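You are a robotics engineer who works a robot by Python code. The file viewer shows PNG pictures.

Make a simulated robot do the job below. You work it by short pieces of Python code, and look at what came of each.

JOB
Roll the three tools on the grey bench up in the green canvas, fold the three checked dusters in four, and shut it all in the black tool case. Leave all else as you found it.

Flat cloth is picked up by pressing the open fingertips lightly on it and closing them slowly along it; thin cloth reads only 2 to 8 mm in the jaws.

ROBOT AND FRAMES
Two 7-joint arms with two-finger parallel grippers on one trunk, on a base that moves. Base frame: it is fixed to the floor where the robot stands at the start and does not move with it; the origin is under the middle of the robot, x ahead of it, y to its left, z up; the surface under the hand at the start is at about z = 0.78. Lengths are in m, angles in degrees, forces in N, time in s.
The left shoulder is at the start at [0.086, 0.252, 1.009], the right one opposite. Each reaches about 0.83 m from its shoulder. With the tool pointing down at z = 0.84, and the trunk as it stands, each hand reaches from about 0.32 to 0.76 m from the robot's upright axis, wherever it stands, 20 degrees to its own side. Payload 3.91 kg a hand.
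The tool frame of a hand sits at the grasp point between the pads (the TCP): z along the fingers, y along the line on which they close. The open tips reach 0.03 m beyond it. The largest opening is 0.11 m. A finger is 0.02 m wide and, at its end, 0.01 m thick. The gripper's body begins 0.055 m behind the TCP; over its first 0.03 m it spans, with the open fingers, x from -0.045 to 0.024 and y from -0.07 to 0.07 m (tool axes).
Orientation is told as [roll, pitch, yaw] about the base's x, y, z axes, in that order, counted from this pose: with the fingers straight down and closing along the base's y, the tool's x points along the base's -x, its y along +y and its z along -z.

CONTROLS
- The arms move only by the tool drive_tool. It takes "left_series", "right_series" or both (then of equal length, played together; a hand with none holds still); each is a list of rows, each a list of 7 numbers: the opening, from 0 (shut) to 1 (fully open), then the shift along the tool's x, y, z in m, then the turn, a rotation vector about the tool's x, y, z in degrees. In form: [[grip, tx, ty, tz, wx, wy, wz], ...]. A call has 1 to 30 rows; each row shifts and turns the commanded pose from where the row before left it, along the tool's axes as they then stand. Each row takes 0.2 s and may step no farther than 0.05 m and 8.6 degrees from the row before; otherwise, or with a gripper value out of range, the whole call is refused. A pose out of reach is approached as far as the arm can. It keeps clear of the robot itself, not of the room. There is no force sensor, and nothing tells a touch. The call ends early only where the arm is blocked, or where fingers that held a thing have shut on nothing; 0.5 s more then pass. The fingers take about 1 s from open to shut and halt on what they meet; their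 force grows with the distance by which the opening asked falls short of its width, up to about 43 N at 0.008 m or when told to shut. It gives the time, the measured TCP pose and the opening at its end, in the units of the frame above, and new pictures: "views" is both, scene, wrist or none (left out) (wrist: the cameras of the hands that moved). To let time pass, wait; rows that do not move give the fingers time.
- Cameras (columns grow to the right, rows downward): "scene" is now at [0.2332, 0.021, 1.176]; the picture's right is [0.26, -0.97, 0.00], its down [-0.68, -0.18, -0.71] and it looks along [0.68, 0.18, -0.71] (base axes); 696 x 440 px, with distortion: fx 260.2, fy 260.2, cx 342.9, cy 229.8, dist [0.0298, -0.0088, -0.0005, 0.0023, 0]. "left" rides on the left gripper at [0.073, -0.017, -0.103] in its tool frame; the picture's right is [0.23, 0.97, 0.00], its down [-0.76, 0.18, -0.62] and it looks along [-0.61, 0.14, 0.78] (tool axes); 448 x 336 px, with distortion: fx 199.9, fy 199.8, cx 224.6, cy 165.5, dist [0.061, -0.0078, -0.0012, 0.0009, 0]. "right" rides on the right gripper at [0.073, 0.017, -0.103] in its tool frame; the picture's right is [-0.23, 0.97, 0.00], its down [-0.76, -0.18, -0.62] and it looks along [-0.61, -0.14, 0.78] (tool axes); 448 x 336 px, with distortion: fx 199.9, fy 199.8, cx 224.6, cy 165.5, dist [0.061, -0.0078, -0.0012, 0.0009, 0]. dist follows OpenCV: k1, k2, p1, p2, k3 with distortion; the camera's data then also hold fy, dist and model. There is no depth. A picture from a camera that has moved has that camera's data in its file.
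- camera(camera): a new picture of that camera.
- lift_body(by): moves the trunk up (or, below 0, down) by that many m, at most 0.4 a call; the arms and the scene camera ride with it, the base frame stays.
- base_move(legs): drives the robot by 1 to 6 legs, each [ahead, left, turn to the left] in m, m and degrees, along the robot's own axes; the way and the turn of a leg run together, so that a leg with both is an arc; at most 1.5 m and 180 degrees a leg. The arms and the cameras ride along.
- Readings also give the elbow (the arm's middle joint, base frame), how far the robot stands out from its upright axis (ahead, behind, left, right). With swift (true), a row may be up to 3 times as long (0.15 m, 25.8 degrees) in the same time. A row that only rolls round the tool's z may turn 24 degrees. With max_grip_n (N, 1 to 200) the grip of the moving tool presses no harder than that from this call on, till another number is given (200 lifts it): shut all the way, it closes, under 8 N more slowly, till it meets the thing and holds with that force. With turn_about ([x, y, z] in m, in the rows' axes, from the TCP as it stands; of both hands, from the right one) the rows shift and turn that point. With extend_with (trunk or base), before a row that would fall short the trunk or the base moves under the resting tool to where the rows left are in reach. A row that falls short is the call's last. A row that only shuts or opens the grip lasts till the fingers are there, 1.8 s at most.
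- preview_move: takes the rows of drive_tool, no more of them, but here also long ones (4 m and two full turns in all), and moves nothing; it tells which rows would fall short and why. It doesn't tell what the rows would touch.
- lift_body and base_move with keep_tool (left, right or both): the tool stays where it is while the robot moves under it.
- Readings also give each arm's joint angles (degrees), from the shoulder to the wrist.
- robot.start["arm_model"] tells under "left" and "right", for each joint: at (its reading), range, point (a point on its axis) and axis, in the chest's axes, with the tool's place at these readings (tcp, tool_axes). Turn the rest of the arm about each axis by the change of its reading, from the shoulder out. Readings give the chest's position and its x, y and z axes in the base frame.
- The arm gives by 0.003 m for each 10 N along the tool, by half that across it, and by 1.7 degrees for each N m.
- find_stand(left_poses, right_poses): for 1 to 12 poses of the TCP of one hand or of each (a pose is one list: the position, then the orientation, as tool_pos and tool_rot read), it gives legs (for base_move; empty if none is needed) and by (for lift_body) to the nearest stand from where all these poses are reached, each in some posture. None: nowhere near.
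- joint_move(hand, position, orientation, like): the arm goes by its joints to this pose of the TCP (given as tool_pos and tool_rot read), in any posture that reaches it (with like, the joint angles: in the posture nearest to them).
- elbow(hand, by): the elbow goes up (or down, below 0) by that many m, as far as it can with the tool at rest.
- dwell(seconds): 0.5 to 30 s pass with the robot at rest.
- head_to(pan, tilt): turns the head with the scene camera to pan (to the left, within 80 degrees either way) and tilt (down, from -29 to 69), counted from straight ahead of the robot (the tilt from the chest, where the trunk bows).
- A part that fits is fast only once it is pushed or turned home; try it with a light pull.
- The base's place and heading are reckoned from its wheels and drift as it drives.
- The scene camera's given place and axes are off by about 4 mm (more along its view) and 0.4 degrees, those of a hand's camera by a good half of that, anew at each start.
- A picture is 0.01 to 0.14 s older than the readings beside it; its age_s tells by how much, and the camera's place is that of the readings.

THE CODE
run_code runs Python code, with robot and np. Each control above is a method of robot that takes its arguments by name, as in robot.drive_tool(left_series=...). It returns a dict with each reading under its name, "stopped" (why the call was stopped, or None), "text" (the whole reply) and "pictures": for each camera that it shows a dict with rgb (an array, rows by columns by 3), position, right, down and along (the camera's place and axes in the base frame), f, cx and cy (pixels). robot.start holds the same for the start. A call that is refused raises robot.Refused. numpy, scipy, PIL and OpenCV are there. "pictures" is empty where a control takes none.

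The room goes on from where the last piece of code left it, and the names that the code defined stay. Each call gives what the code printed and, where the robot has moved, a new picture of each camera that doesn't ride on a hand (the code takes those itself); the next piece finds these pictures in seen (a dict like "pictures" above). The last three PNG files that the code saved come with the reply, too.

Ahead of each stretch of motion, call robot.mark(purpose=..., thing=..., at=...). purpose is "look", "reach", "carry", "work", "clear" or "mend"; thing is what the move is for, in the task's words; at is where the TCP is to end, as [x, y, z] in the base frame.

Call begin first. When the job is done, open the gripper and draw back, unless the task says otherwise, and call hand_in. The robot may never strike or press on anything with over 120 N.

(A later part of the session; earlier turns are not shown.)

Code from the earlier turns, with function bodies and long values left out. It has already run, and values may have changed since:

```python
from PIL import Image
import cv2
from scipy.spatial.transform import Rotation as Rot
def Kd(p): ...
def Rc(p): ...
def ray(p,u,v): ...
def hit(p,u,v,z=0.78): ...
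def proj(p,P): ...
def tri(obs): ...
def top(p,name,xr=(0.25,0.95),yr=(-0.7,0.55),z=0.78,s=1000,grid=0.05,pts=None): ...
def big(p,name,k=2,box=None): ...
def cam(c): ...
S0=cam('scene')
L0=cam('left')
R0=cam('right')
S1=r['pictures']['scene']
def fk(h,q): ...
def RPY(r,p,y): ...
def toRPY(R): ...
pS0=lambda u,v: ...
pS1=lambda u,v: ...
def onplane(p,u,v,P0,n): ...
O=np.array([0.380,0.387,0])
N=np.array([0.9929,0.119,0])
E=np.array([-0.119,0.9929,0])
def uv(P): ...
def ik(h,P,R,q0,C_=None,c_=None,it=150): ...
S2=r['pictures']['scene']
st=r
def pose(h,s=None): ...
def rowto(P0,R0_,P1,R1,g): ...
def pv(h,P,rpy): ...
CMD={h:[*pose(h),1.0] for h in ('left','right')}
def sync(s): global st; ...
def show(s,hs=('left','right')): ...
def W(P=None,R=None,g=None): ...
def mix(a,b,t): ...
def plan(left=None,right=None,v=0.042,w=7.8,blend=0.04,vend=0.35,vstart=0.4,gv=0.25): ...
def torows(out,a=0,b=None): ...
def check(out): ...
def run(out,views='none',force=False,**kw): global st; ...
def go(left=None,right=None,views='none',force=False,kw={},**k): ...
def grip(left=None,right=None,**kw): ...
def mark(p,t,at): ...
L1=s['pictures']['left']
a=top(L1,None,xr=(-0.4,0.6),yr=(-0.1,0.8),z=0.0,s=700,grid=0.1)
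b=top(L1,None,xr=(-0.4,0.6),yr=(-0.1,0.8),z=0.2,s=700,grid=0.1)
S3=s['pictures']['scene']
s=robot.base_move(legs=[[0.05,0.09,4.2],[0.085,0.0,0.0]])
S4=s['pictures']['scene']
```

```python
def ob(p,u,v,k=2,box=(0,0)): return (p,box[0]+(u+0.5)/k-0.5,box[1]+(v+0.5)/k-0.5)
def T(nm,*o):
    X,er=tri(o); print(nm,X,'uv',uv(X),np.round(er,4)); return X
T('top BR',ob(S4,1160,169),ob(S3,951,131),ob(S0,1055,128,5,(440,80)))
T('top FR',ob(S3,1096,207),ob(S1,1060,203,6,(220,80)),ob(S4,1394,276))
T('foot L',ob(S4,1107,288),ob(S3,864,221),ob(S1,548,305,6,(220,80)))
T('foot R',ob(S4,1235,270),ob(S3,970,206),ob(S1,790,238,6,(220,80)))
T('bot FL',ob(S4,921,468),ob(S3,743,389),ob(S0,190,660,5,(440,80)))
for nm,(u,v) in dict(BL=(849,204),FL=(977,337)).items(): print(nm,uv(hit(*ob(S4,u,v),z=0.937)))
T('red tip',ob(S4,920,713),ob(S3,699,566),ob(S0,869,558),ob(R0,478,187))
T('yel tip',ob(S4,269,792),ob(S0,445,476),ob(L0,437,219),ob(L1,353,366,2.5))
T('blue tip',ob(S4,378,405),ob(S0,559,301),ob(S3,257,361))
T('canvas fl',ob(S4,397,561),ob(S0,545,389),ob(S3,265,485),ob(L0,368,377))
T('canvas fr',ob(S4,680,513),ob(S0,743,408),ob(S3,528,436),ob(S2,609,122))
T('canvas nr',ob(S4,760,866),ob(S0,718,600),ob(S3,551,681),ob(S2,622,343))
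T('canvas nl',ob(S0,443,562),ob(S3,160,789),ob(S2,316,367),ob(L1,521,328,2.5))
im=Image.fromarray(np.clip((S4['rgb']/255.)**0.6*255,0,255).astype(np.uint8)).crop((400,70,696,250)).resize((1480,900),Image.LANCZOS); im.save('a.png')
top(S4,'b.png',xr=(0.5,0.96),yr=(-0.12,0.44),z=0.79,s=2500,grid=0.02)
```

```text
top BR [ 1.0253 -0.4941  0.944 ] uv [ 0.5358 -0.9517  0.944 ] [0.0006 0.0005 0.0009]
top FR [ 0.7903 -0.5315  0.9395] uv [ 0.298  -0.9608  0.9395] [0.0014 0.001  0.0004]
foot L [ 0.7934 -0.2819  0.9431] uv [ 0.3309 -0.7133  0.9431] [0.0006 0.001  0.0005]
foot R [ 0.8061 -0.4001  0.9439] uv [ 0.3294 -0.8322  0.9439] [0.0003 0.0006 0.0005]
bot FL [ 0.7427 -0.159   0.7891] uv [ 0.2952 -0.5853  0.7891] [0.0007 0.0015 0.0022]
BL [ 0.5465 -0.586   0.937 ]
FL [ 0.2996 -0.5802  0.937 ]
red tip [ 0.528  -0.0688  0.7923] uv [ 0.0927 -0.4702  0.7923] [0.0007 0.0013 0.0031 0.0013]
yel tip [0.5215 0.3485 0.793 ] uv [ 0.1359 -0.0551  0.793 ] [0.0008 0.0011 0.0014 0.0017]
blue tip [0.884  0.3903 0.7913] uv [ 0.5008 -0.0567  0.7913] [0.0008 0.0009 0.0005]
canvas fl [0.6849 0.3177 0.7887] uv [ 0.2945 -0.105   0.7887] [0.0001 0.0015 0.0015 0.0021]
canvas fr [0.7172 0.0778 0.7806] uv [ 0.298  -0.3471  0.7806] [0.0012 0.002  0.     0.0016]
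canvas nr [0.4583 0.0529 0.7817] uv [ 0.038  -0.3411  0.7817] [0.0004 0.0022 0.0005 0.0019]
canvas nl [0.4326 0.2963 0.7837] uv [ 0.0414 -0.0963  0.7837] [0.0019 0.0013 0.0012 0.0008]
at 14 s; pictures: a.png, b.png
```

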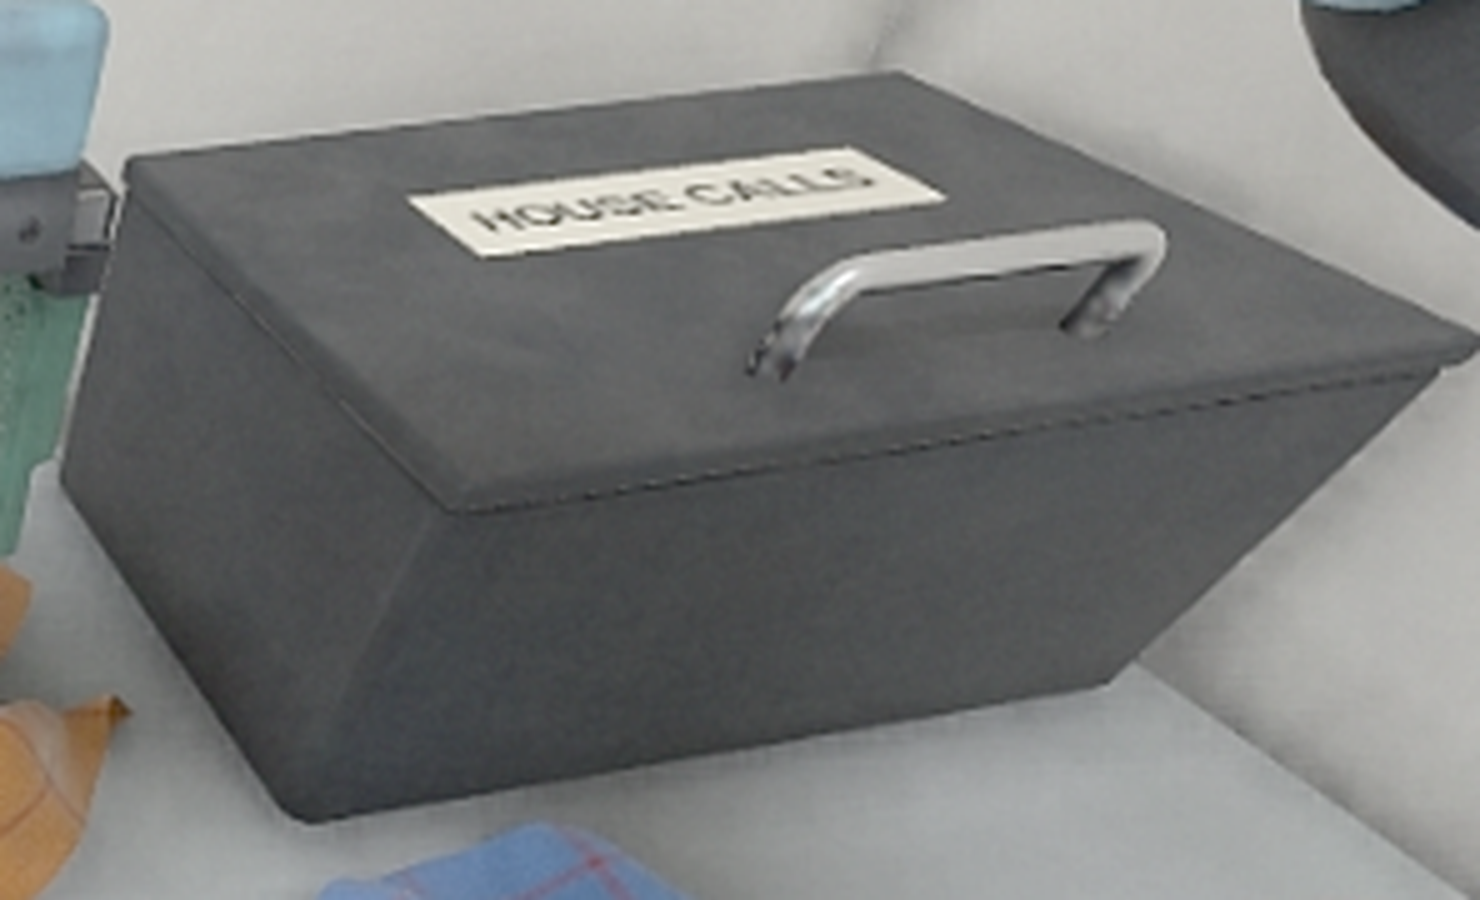

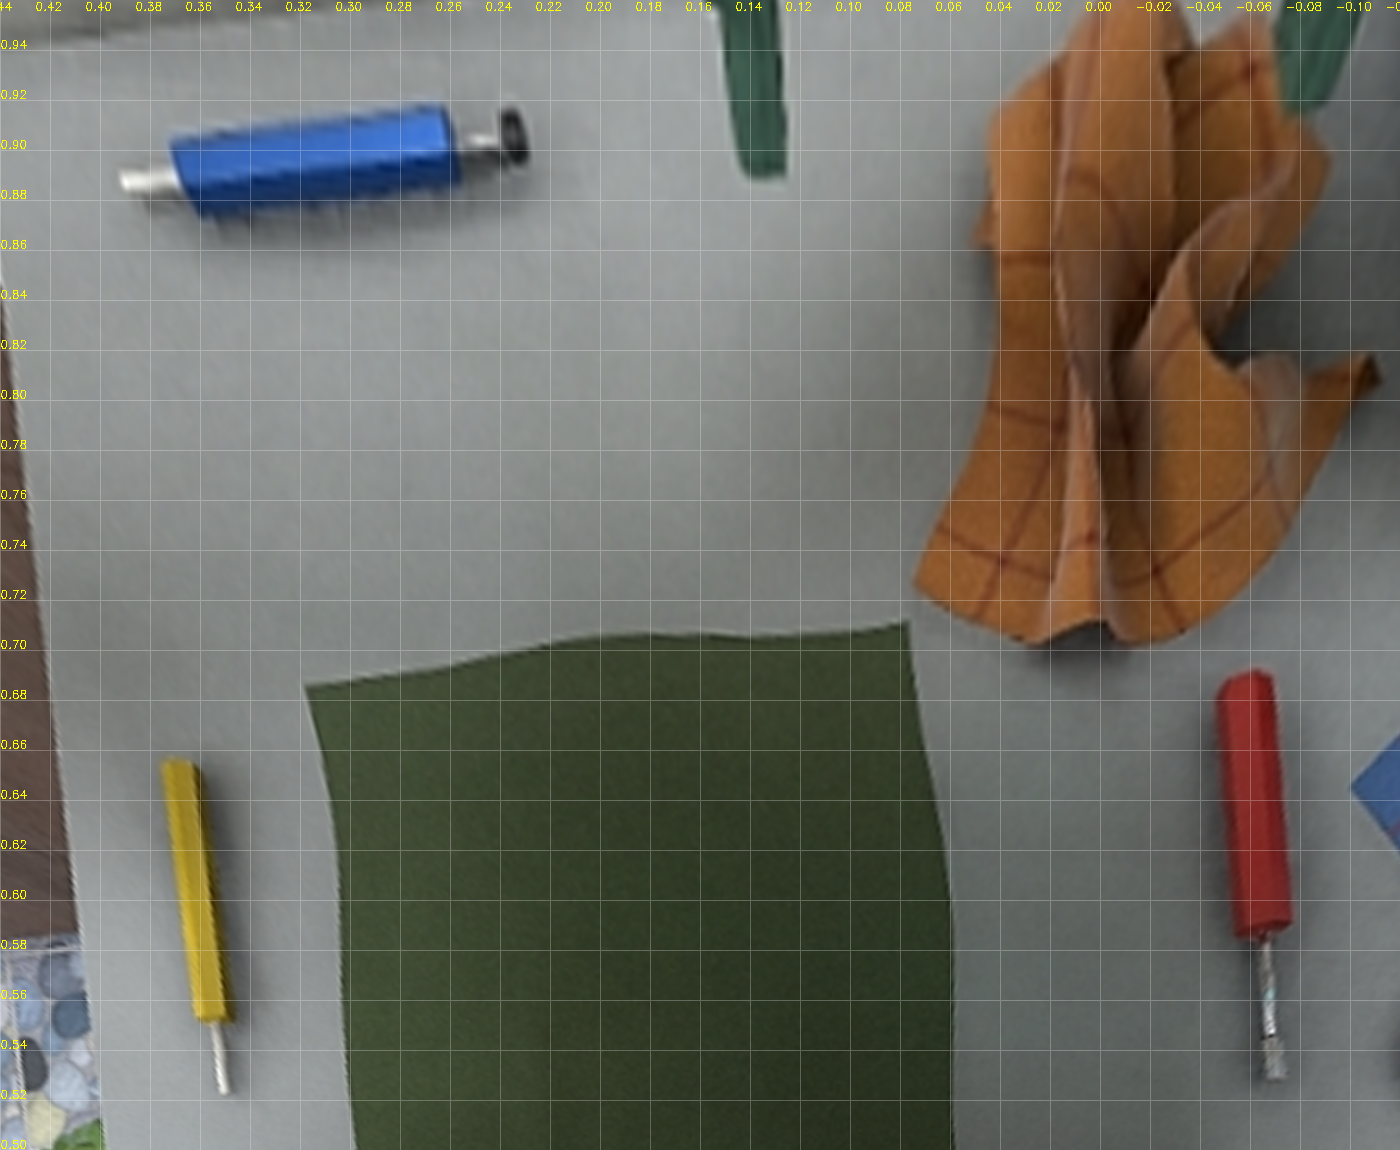

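```python
def B(u,v,z): return O+u*N+v*E+np.array([0,0,z])
HD=6.83
def lean(yaw,tilt=0,az=HD):
    a=np.radians(az); return Rot.from_rotvec(np.array([np.sin(a),-np.cos(a),0])*np.radians(tilt)).as_matrix()@RPY(0,0,yaw)
def TIP(P,R,g=None,d=0.03): return (np.array(P,float)-d*R[:,2],R,g)
Rl=lean(96.9,8); print(Rl[:,2])
Rr=lean(3.9)
o=plan(left=[TIP([0.889,0.35,0.84],Rl,0.4)],right=[TIP([0.625,-0.0625,0.84],Rr,0.38)]); print(check(o))
print(pv('left',TIP([0.8905,0.35,0.785],Rl)[0],toRPY(Rl)))
mark('reach','red tool and blue tool',TIP([0.625,-0.0625,0.84],Rr)[0])
s=run(o,views='wrist')
L2=s['pictures']['left'];R2=s['pictures']['right']
def marks(p,name,pts,k=2.5):
    im=cv2.resize(p['rgb'],None,fx=k,fy=k,interpolation=cv2.INTER_CUBIC)
    for q in proj(p,pts): cv2.drawMarker(im,(int((q[0]+.5)*k),int((q[1]+.5)*k)),(255,0,255),cv2.MARKER_CROSS,12,1)
    Image.fromarray(im).save(name)
marks(L2,'a.png',[[0.889,0.366,0.792],[0.902,0.258,0.792],[0.884,0.3903,0.7913]])
marks(R2,'b.png',[[0.69,-0.058,0.792],[0.588,-0.065,0.792],[0.528,-0.0688,0.7923]])
```

```text
[ 0.1382  0.0166 -0.9903]
every row is in reach
every row is in reach
t 16.9 stopped None
  left [0.8854, 0.3498, 0.8697] [-7.9, 0.2, 96.8] gap 0.043 q [134.3, 17.2, -101.5, 50.7, -81.8, 82.1, -56.9] err [ 0.0005  0.0003 -0.    ]
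  right [0.625, -0.0628, 0.8699] [0.2, 0.0, 3.9] gap 0.042 q [137.5, 51.5, -94.1, 129.9, -80.5, 89.2, -99.2] err [ 0.     -0.0003 -0.0001]
at 17 s; pictures: scene, a.png, b.png
```

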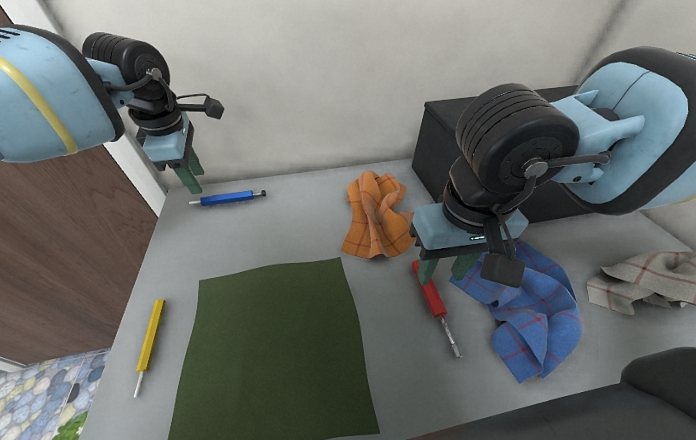

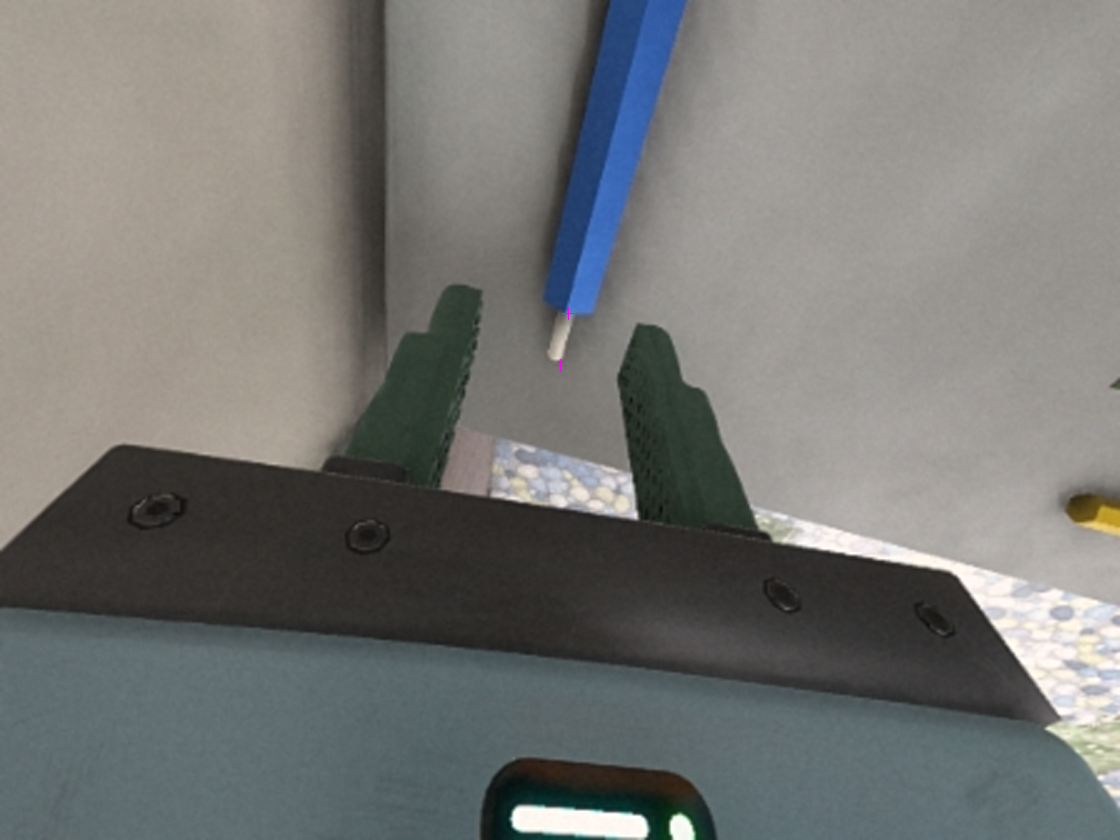

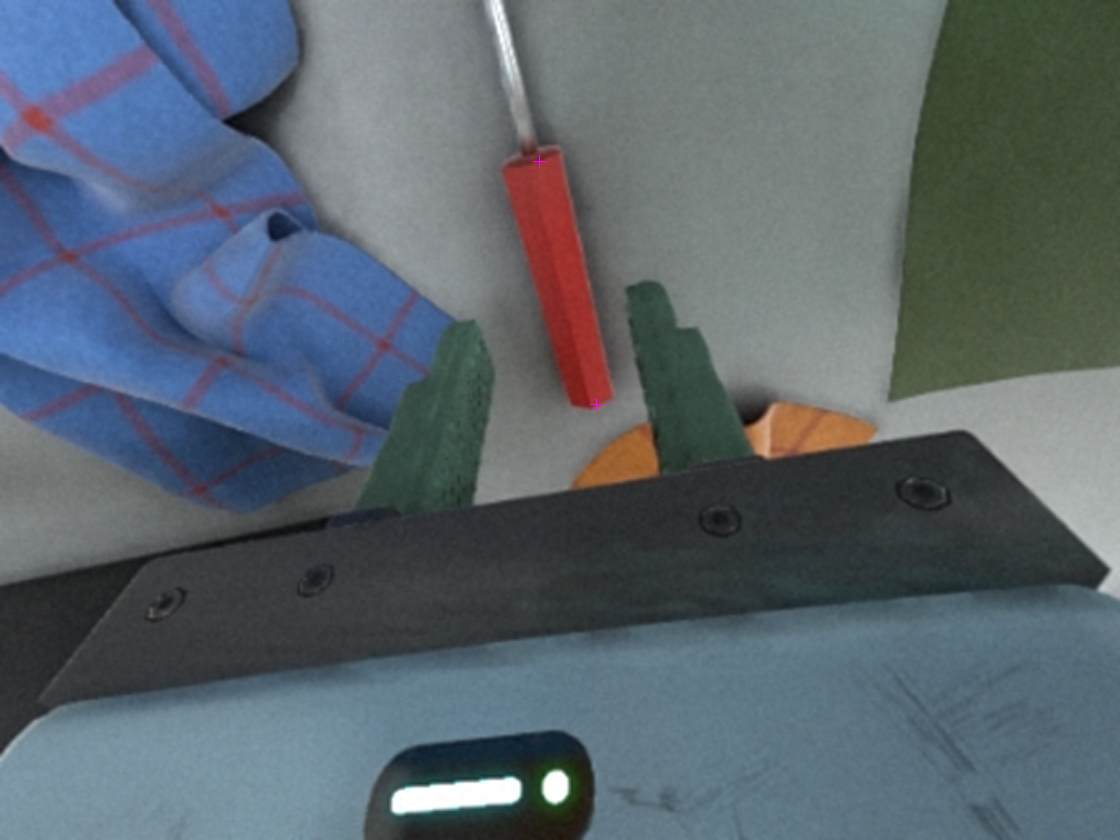

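```python
T('canvas fr',ob(R2,890,400,2.5),ob(S4,680,513),ob(S0,743,408))
T('red end',ob(R2,529,153,2.5),ob(R0,494,253),ob(S4,884,632))
T('blue tip',ob(L2,554,357,2.5),ob(S4,378,405))
print(hit(*ob(L2,571,303,2.5),z=0.792),hit(*ob(L2,648,0,2.5),z=0.792),hit(*ob(R2,532,160,2.5),z=0.793),hit(*ob(R2,591,400,2.5),z=0.793))
mark('reach','red tool and blue tool',TIP([0.625,-0.064,0.786],Rr)[0])
s=go(left=[TIP([0.8915,0.348,0.7875],Rl)],right=[TIP([0.625,-0.064,0.786],Rr)],v=0.025)
s=grip(left=0,right=0,max_grip_n=25,views='wrist')
big(s['pictures']['left'],'a.png');big(s['pictures']['right'],'b.png')
```

```text
canvas fr [0.7176 0.0777 0.7817] uv [ 0.2984 -0.3473  0.7817] [0.0009 0.0013 0.0016]
red end [ 0.586  -0.0672  0.7892] uv [ 0.1505 -0.4755  0.7892] [0.0007 0.0005 0.0003]
blue tip [0.8872 0.3905 0.7884] uv [ 0.504  -0.0569  0.7884] [0.001 0.001]
[0.8895 0.3617 0.792 ] [0.901  0.2721 0.792 ] [ 0.5872 -0.067   0.793 ] [ 0.6868 -0.0601  0.793 ]
t 18.1 stopped None
  left [0.8883, 0.3476, 0.8164] [-8.0, 0.3, 96.9] gap 0.043 q [129.6, 16.7, -102.4, 50.3, -83.8, 77.4, -56.4] err [ 0.0009  0.0001 -0.0008]
  right [0.6257, -0.064, 0.8157] [0.1, 0.0, 3.8] gap 0.042 q [130.8, 51.7, -97.5, 130.6, -89.3, 85.3, -98.6] err [ 0.0007  0.     -0.0003]
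t 19.9 stopped None
  left [0.8883, 0.3475, 0.8171] [-8.0, 0.3, 96.9] gap 0.0 q [129.6, 16.8, -102.4, 50.3, -83.8, 77.5, -56.4] err [ 0.0009 -0.     -0.0001]
  right [0.6258, -0.0638, 0.8156] [0.1, 0.0, 3.9] gap 0.0213 q [130.8, 51.6, -97.5, 130.5, -89.3, 85.3, -98.6] err [ 0.0008  0.0002 -0.0004]
at 20 s; pictures: scene, a.png, b.png
```

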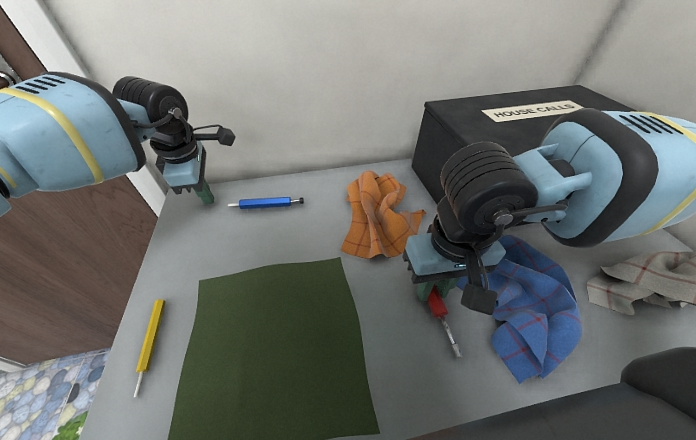

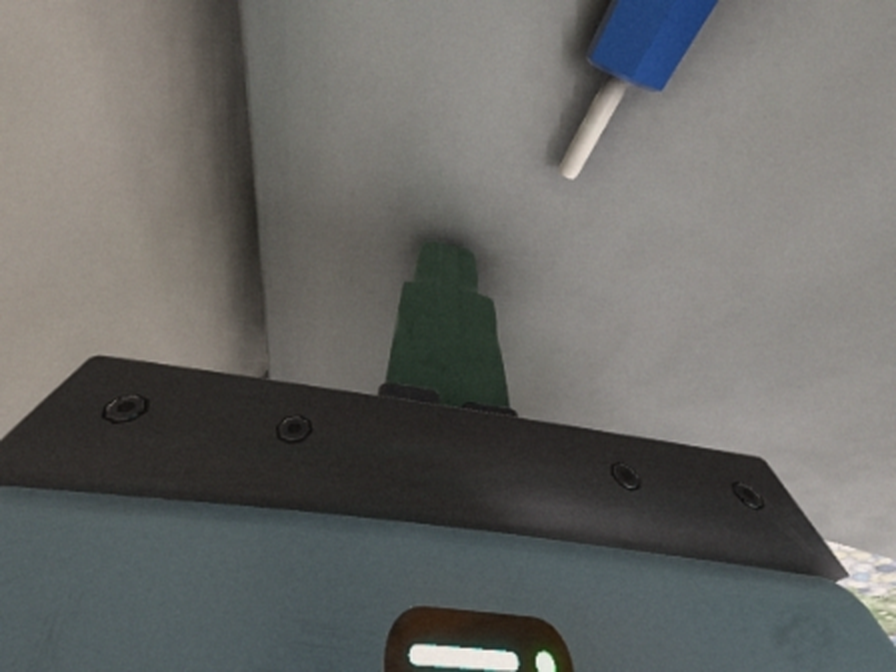

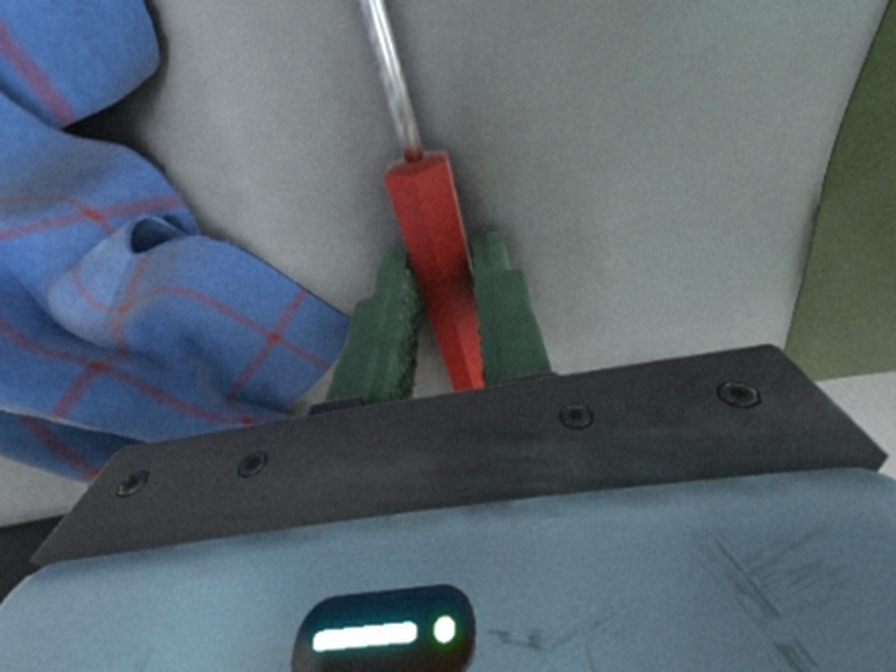

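```python
S5=cam('scene');L3=s['pictures']['left']
a=hit(*ob(L3,570,174),z=0.788);b=hit(*ob(L3,622,75),z=0.788);print(a,b)
top(S5,'a.png',xr=(0.78,0.96),yr=(0.1,0.42),z=0.788,s=4000,grid=0.02)
top(L3,'b.png',xr=(0.78,0.96),yr=(0.1,0.42),z=0.788,s=4000,grid=0.02)
```

```text
[0.8701 0.3021 0.788 ] [0.8707 0.2757 0.788 ]
at 20 s; pictures: a.png, b.png
```

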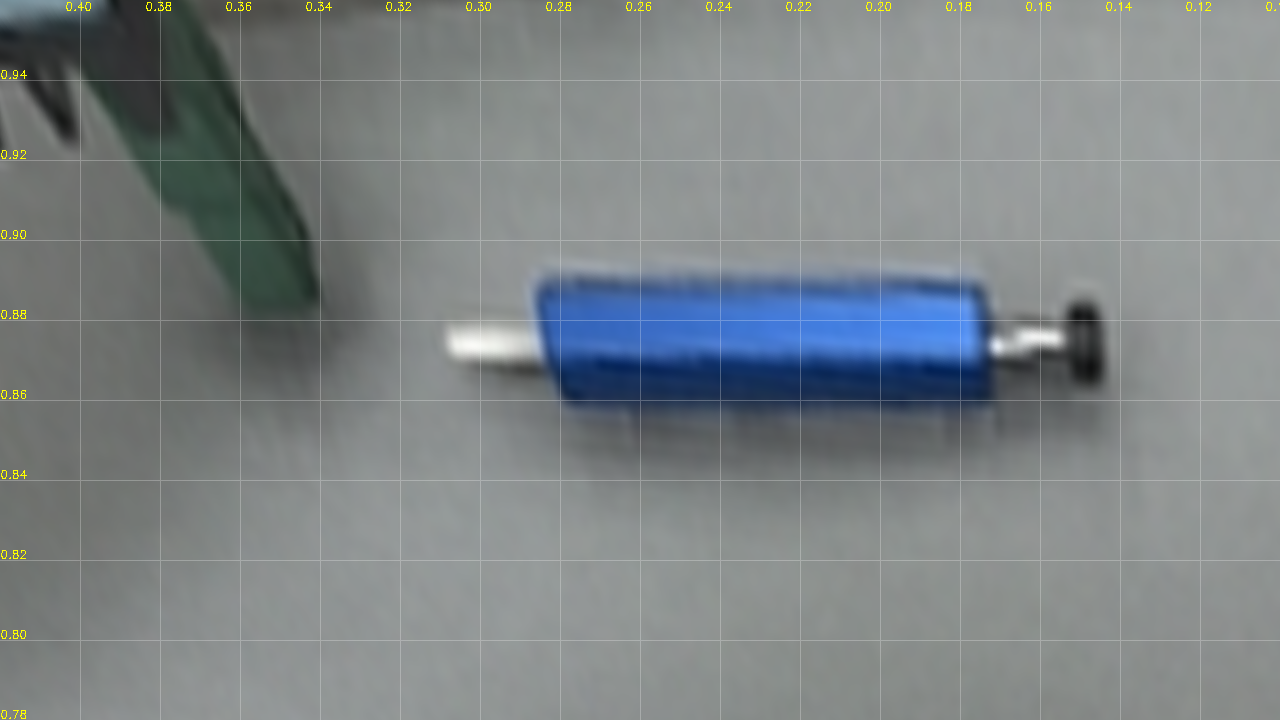

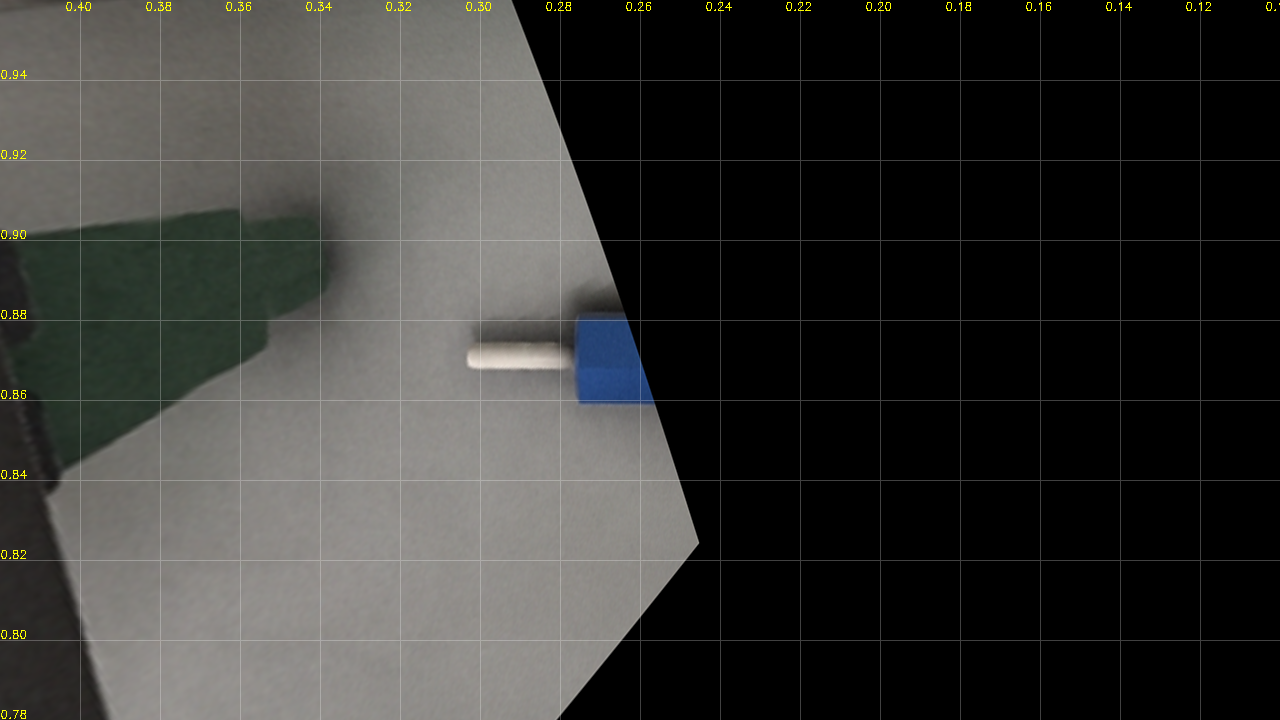

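```python
Rl=lean(90,2,0)
mark('mend','blue tool',TIP([0.8712,0.248,0.7815],Rl)[0])
s=go(left=[TIP([0.878,0.32,0.825],Rl,0.2),TIP([0.8712,0.248,0.825],Rl,0.4),TIP([0.8712,0.248,0.7815],Rl,0.4)],
     right=[W(g=0),W(g=0.27),TIP([0.625,-0.064,0.7815],Rr,0.27)],v=0.03,blend=0.02,gv=0.15,views='wrist')
big(s['pictures']['left'],'a.png')
```

```text
t 21.8 stopped None
  left [0.8709, 0.2482, 0.8126] [-1.9, 0.0, 90.1] gap 0.0432 q [129.2, 4.7, -102.9, 44.1, -79.2, 82.6, -58.0] err [0.0007 0.0002 0.0011]
  right [0.6252, -0.064, 0.8112] [0.1, -0.1, 3.9] gap 0.0288 q [131.9, 51.4, -99.5, 130.6, -89.6, 84.0, -98.6] err [ 0.0002  0.     -0.0003]
at 22 s; pictures: scene, a.png
```

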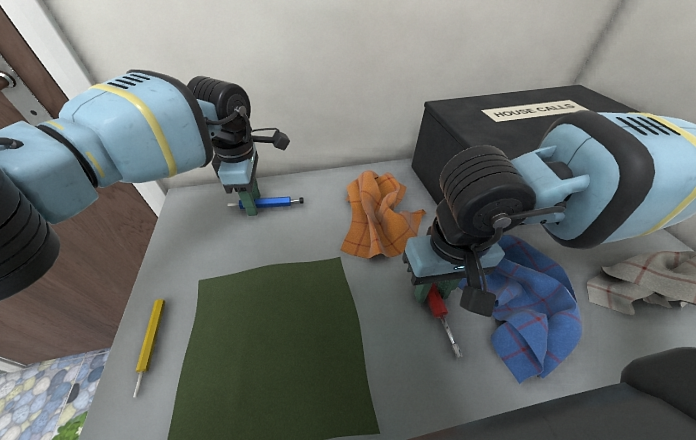

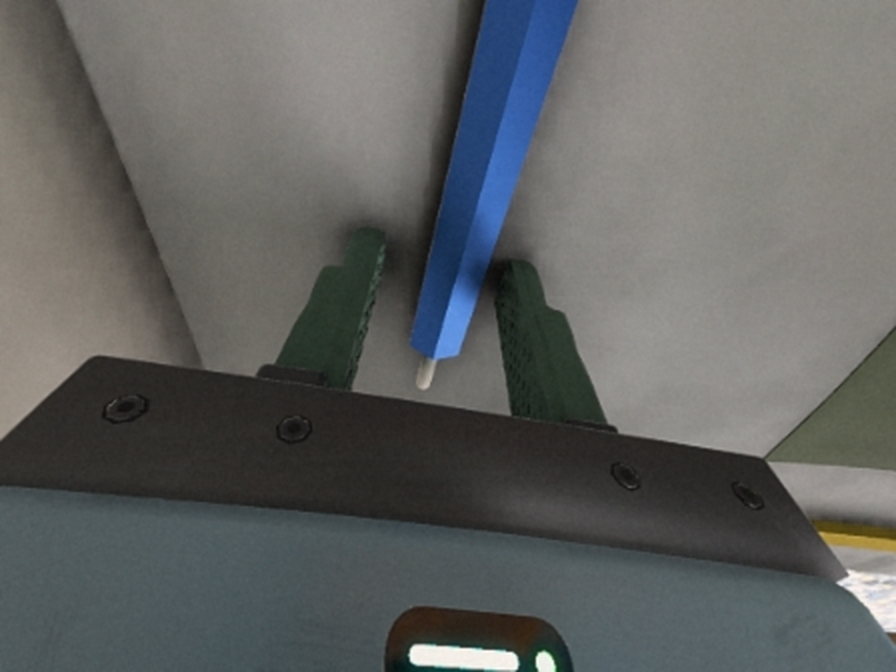

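```python
s=grip(left=0,right=0,max_grip_n=15)
assert s['left_finger_gap']>0.012 and s['right_finger_gap']>0.012
Rp=lean(HD-90)
mark('carry','red tool',TIP(B(0.179,-0.245,0.784),Rp)[0])
o=plan(right=[TIP([0.625,-0.064,0.85],Rr),TIP(B(0.179,-0.25,0.85),Rp),TIP(B(0.179,-0.245,0.784),Rp)],
       left=[TIP([0.865,0.252,0.84],Rl),TIP(B(0.40,-0.10,0.86),lean(HD+90)),None],vend=0.2)
print(check(o)); s=run(o,views='wrist')
big(s['pictures']['right'],'a.png');big(s['pictures']['left'],'b.png')
```

```text
t 23.9 stopped None
  left [0.871, 0.248, 0.8123] [-1.9, -0.1, 90.0] gap 0.0215 q [129.2, 4.7, -102.8, 44.1, -79.3, 82.6, -58.0] err [0.0008 0.     0.0008]
  right [0.6254, -0.0638, 0.8112] [0.1, -0.1, 3.9] gap 0.0215 q [131.9, 51.4, -99.4, 130.6, -89.6, 84.1, -98.6] err [ 0.0004  0.0002 -0.0003]
every row is in reach
t 27.4 stopped None
  left [0.7902, 0.3355, 0.8902] [0.1, -0.2, 96.7] gap 0.0215 q [139.4, 28.4, -100.9, 77.1, -77.0, 89.1, -42.4] err [0.0011 0.0002 0.0002]
  right [0.5872, 0.1654, 0.8135] [0.0, 0.2, -83.2] gap 0.0215 q [137.3, 7.7, -102.2, 109.6, -82.1, 76.0, 9.4] err [ 0.0003  0.0004 -0.0005]
at 27 s; pictures: scene, a.png, b.png
```

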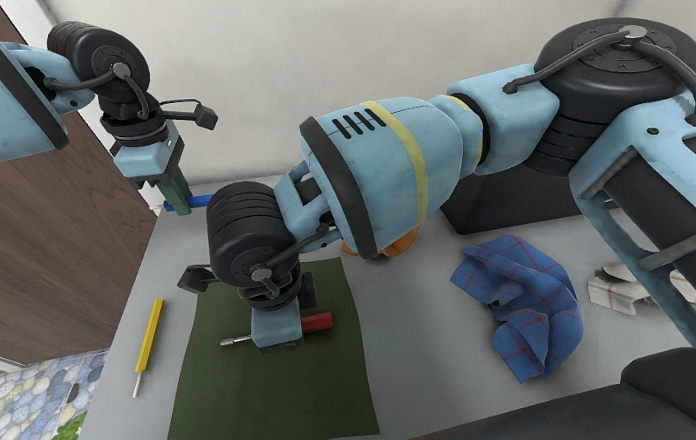

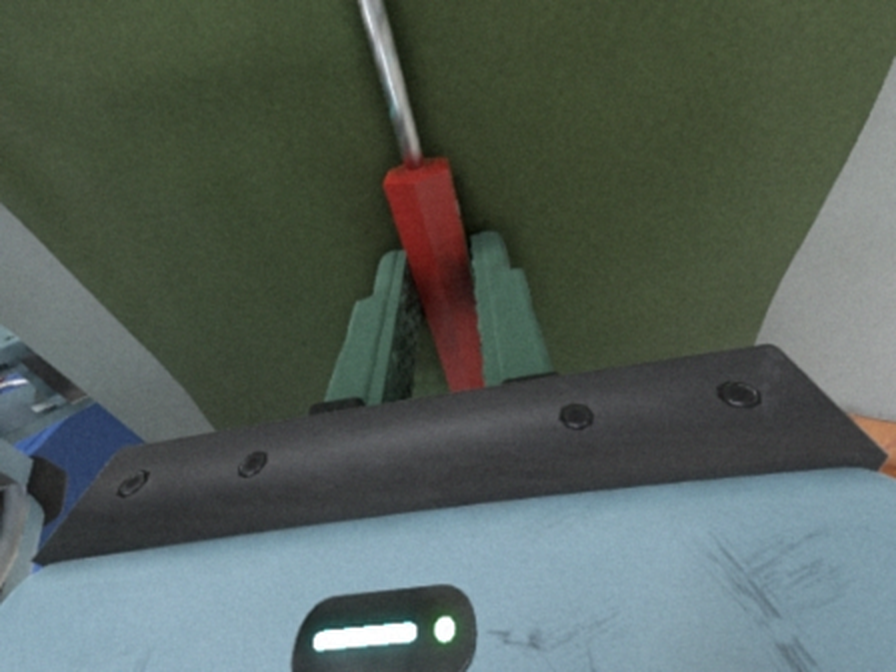

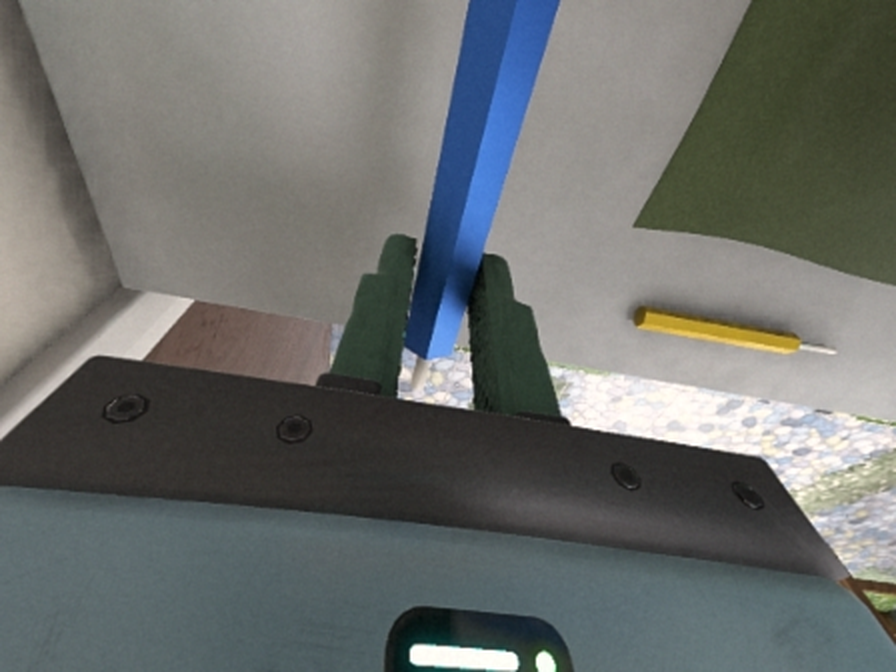

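```python
mark('clear','red tool',TIP(B(0.179,-0.245,0.84),Rp)[0])
s=grip(right=0.3)
Rq=lean(HD+90)
o=plan(right=[TIP(B(0.179,-0.245,0.85),Rp),TIP(B(0.25,-0.50,1.01),Rp,0.4),TIP(B(0.325,-0.773,1.015),Rp,0.4)],
       left=[None,TIP(B(0.36,-0.12,0.86),Rq),TIP(B(0.215,-0.191,0.825),Rq)],blend=0.05)
print(check(o))
def elbows(out,h):
    q=st[h+'_joint angles'];C_=np.array(st['chest axes']).T;c_=np.array(st['chest position']);E_=[]
    for P,R,g in out[h]:
        q,er=ik(h,P,R,q,C_,c_); E_.append(np.r_[uv(C_@fk(h,q)[2][3]+c_),er,q])
    return np.array(E_)
print(elbows(o,'right')[::3].round(3))
mark('carry','blue tool',TIP(B(0.215,-0.191,0.825),Rq)[0])
s=run(o,views='wrist'); print(uv(s['right_elbow']))
L4=s['pictures']['left'];R4=s['pictures']['right']
big(L4,'a.png',2.5);big(R4,'b.png',2.5);top(L4,'c.png',xr=(0.5,0.68),yr=(0.05,0.33),z=0.7915,s=4000,grid=0.02)
```

```text
t 27.9 stopped None
  right [0.5874, 0.1654, 0.8134] [0.0, 0.2, -83.2] gap 0.0325 q [137.3, 7.8, -102.2, 109.6, -82.1, 76.0, 9.4] err [ 0.0005  0.0004 -0.0006]
every row is in reach
[[  0.196  -0.548   1.086   0.    139.466   8.244 -99.942 109.597 -79.121
   78.081   8.732]
 [  0.17   -0.623   1.124   0.    146.503  21.491 -93.62  112.949 -70.11
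   86.351  -0.064]
 [  0.126  -0.706   1.133   0.    151.161  37.053 -90.616 111.789 -65.133
   96.092 -14.284]
 [  0.082  -0.758   1.128   0.    154.414  48.52  -89.381 103.516 -65.205
  106.79  -31.432]
 [  0.05   -0.792   1.107   0.    153.803  57.309 -90.708  92.044 -72.884
  112.466 -52.19 ]
 [  0.041  -0.798   1.109   0.    156.782  58.743 -97.876  73.073 -79.706
  113.    -74.952]]
t 31.8 stopped None
  left [0.6172, 0.2234, 0.8547] [0.1, 0.1, 96.7] gap 0.0215 q [141.8, 29.1, -101.8, 117.8, -78.6, 80.1, -3.7] err [ 0.001   0.0005 -0.0003]
  right [0.7948, -0.3422, 1.0443] [-0.1, 0.0, -83.3] gap 0.0445 q [153.5, 58.4, -93.5, 68.5, -83.5, 114.7, -79.0] err [ 0.0001 -0.0004 -0.0007]
[ 0.0466 -0.7963  1.1029]
at 32 s; pictures: scene, a.png, b.png, c.png
```

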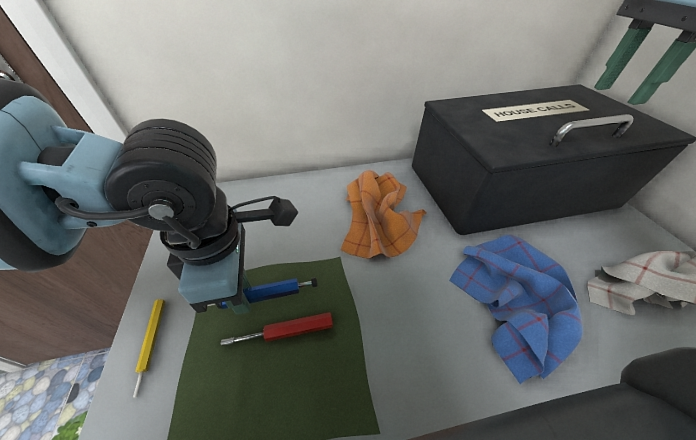

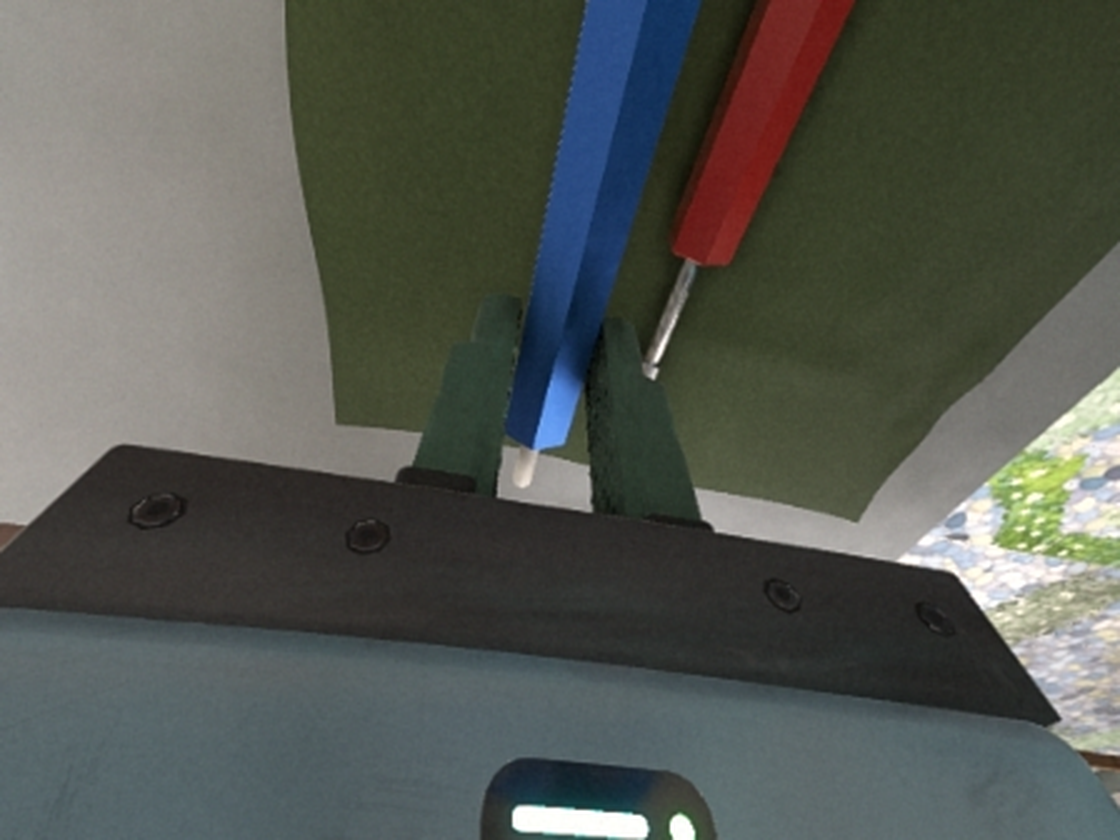

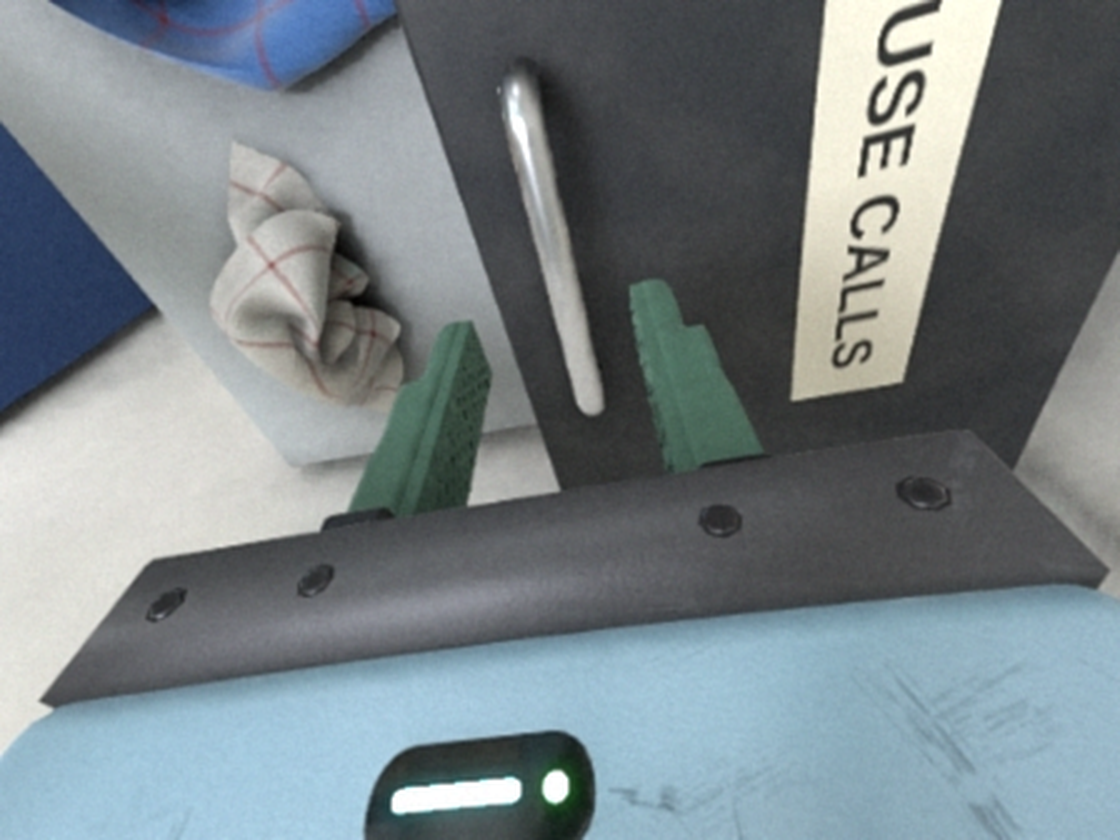

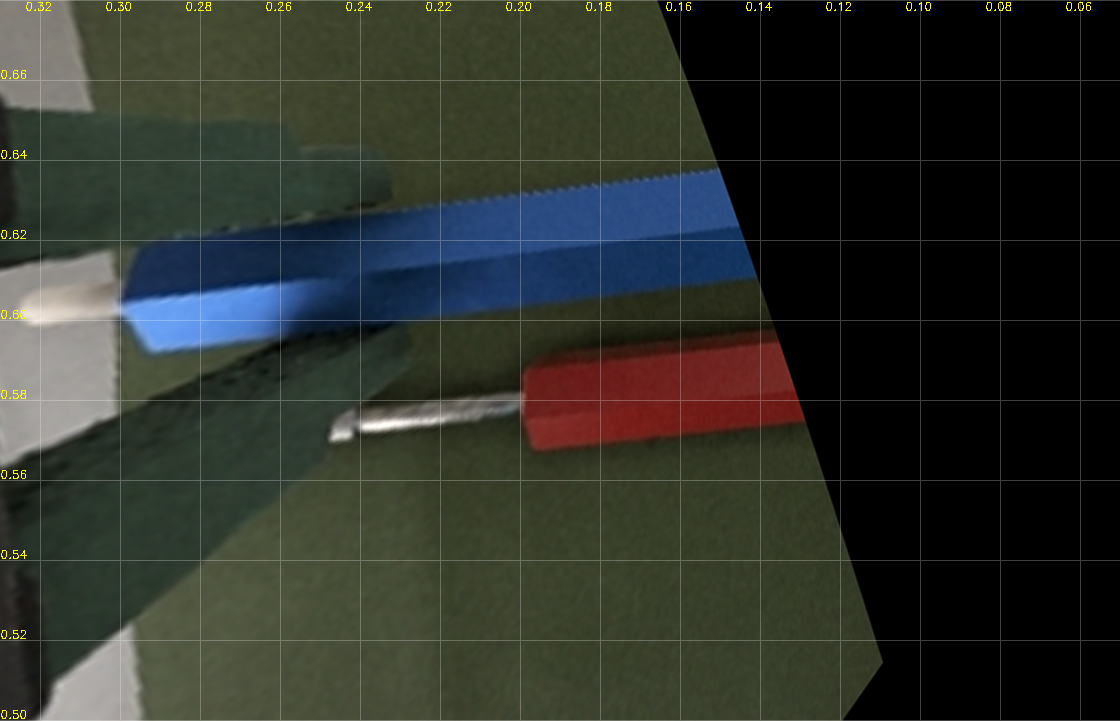

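```python
mark('carry','blue tool',TIP(B(0.2015,-0.191,0.7845),Rq)[0])
s=go(left=[TIP(B(0.2025,-0.191,0.805),Rq),TIP(B(0.2015,-0.191,0.7845),Rq)],v=0.02,blend=0.01)
s=grip(left=0.245)
Ry=lean(7.2)
mark('reach','yellow tool',TIP([0.600,0.361,0.83],Ry)[0])
o=plan(left=[TIP(B(0.2015,-0.191,0.84),Rq),TIP([0.600,0.361,0.83],Ry,0.32)],blend=0.025)
s=run(o,views='wrist'); L5=s['pictures']['left']
marks(L5,'a.png',[[0.655,0.368,0.787],[0.552,0.355,0.787]])
S6=cam('scene');top(S6,'b.png',xr=(0.45,0.75),yr=(0.03,0.40),z=0.7915,s=3500,grid=0.02)
```

```text
t 32.8 stopped None
  left [0.6038, 0.2213, 0.8144] [0.3, 0.1, 96.7] gap 0.0215 q [138.8, 28.6, -105.5, 120.7, -83.8, 76.3, -0.2] err [ 0.001  -0.     -0.0001]
t 33.4 stopped None
  left [0.6039, 0.2214, 0.8145] [0.3, 0.2, 96.7] gap 0.0265 q [138.8, 28.6, -105.5, 120.7, -83.8, 76.3, -0.2] err [0.0011 0.0001 0.    ]
t 36.7 stopped None
  left [0.6014, 0.3609, 0.86] [-0.2, 0.2, 7.3] gap 0.0355 q [140.0, 54.3, -99.3, 125.5, -81.3, 87.1, -108.9] err [ 0.0014 -0.0001  0.    ]
at 37 s; pictures: scene, a.png, b.png
```

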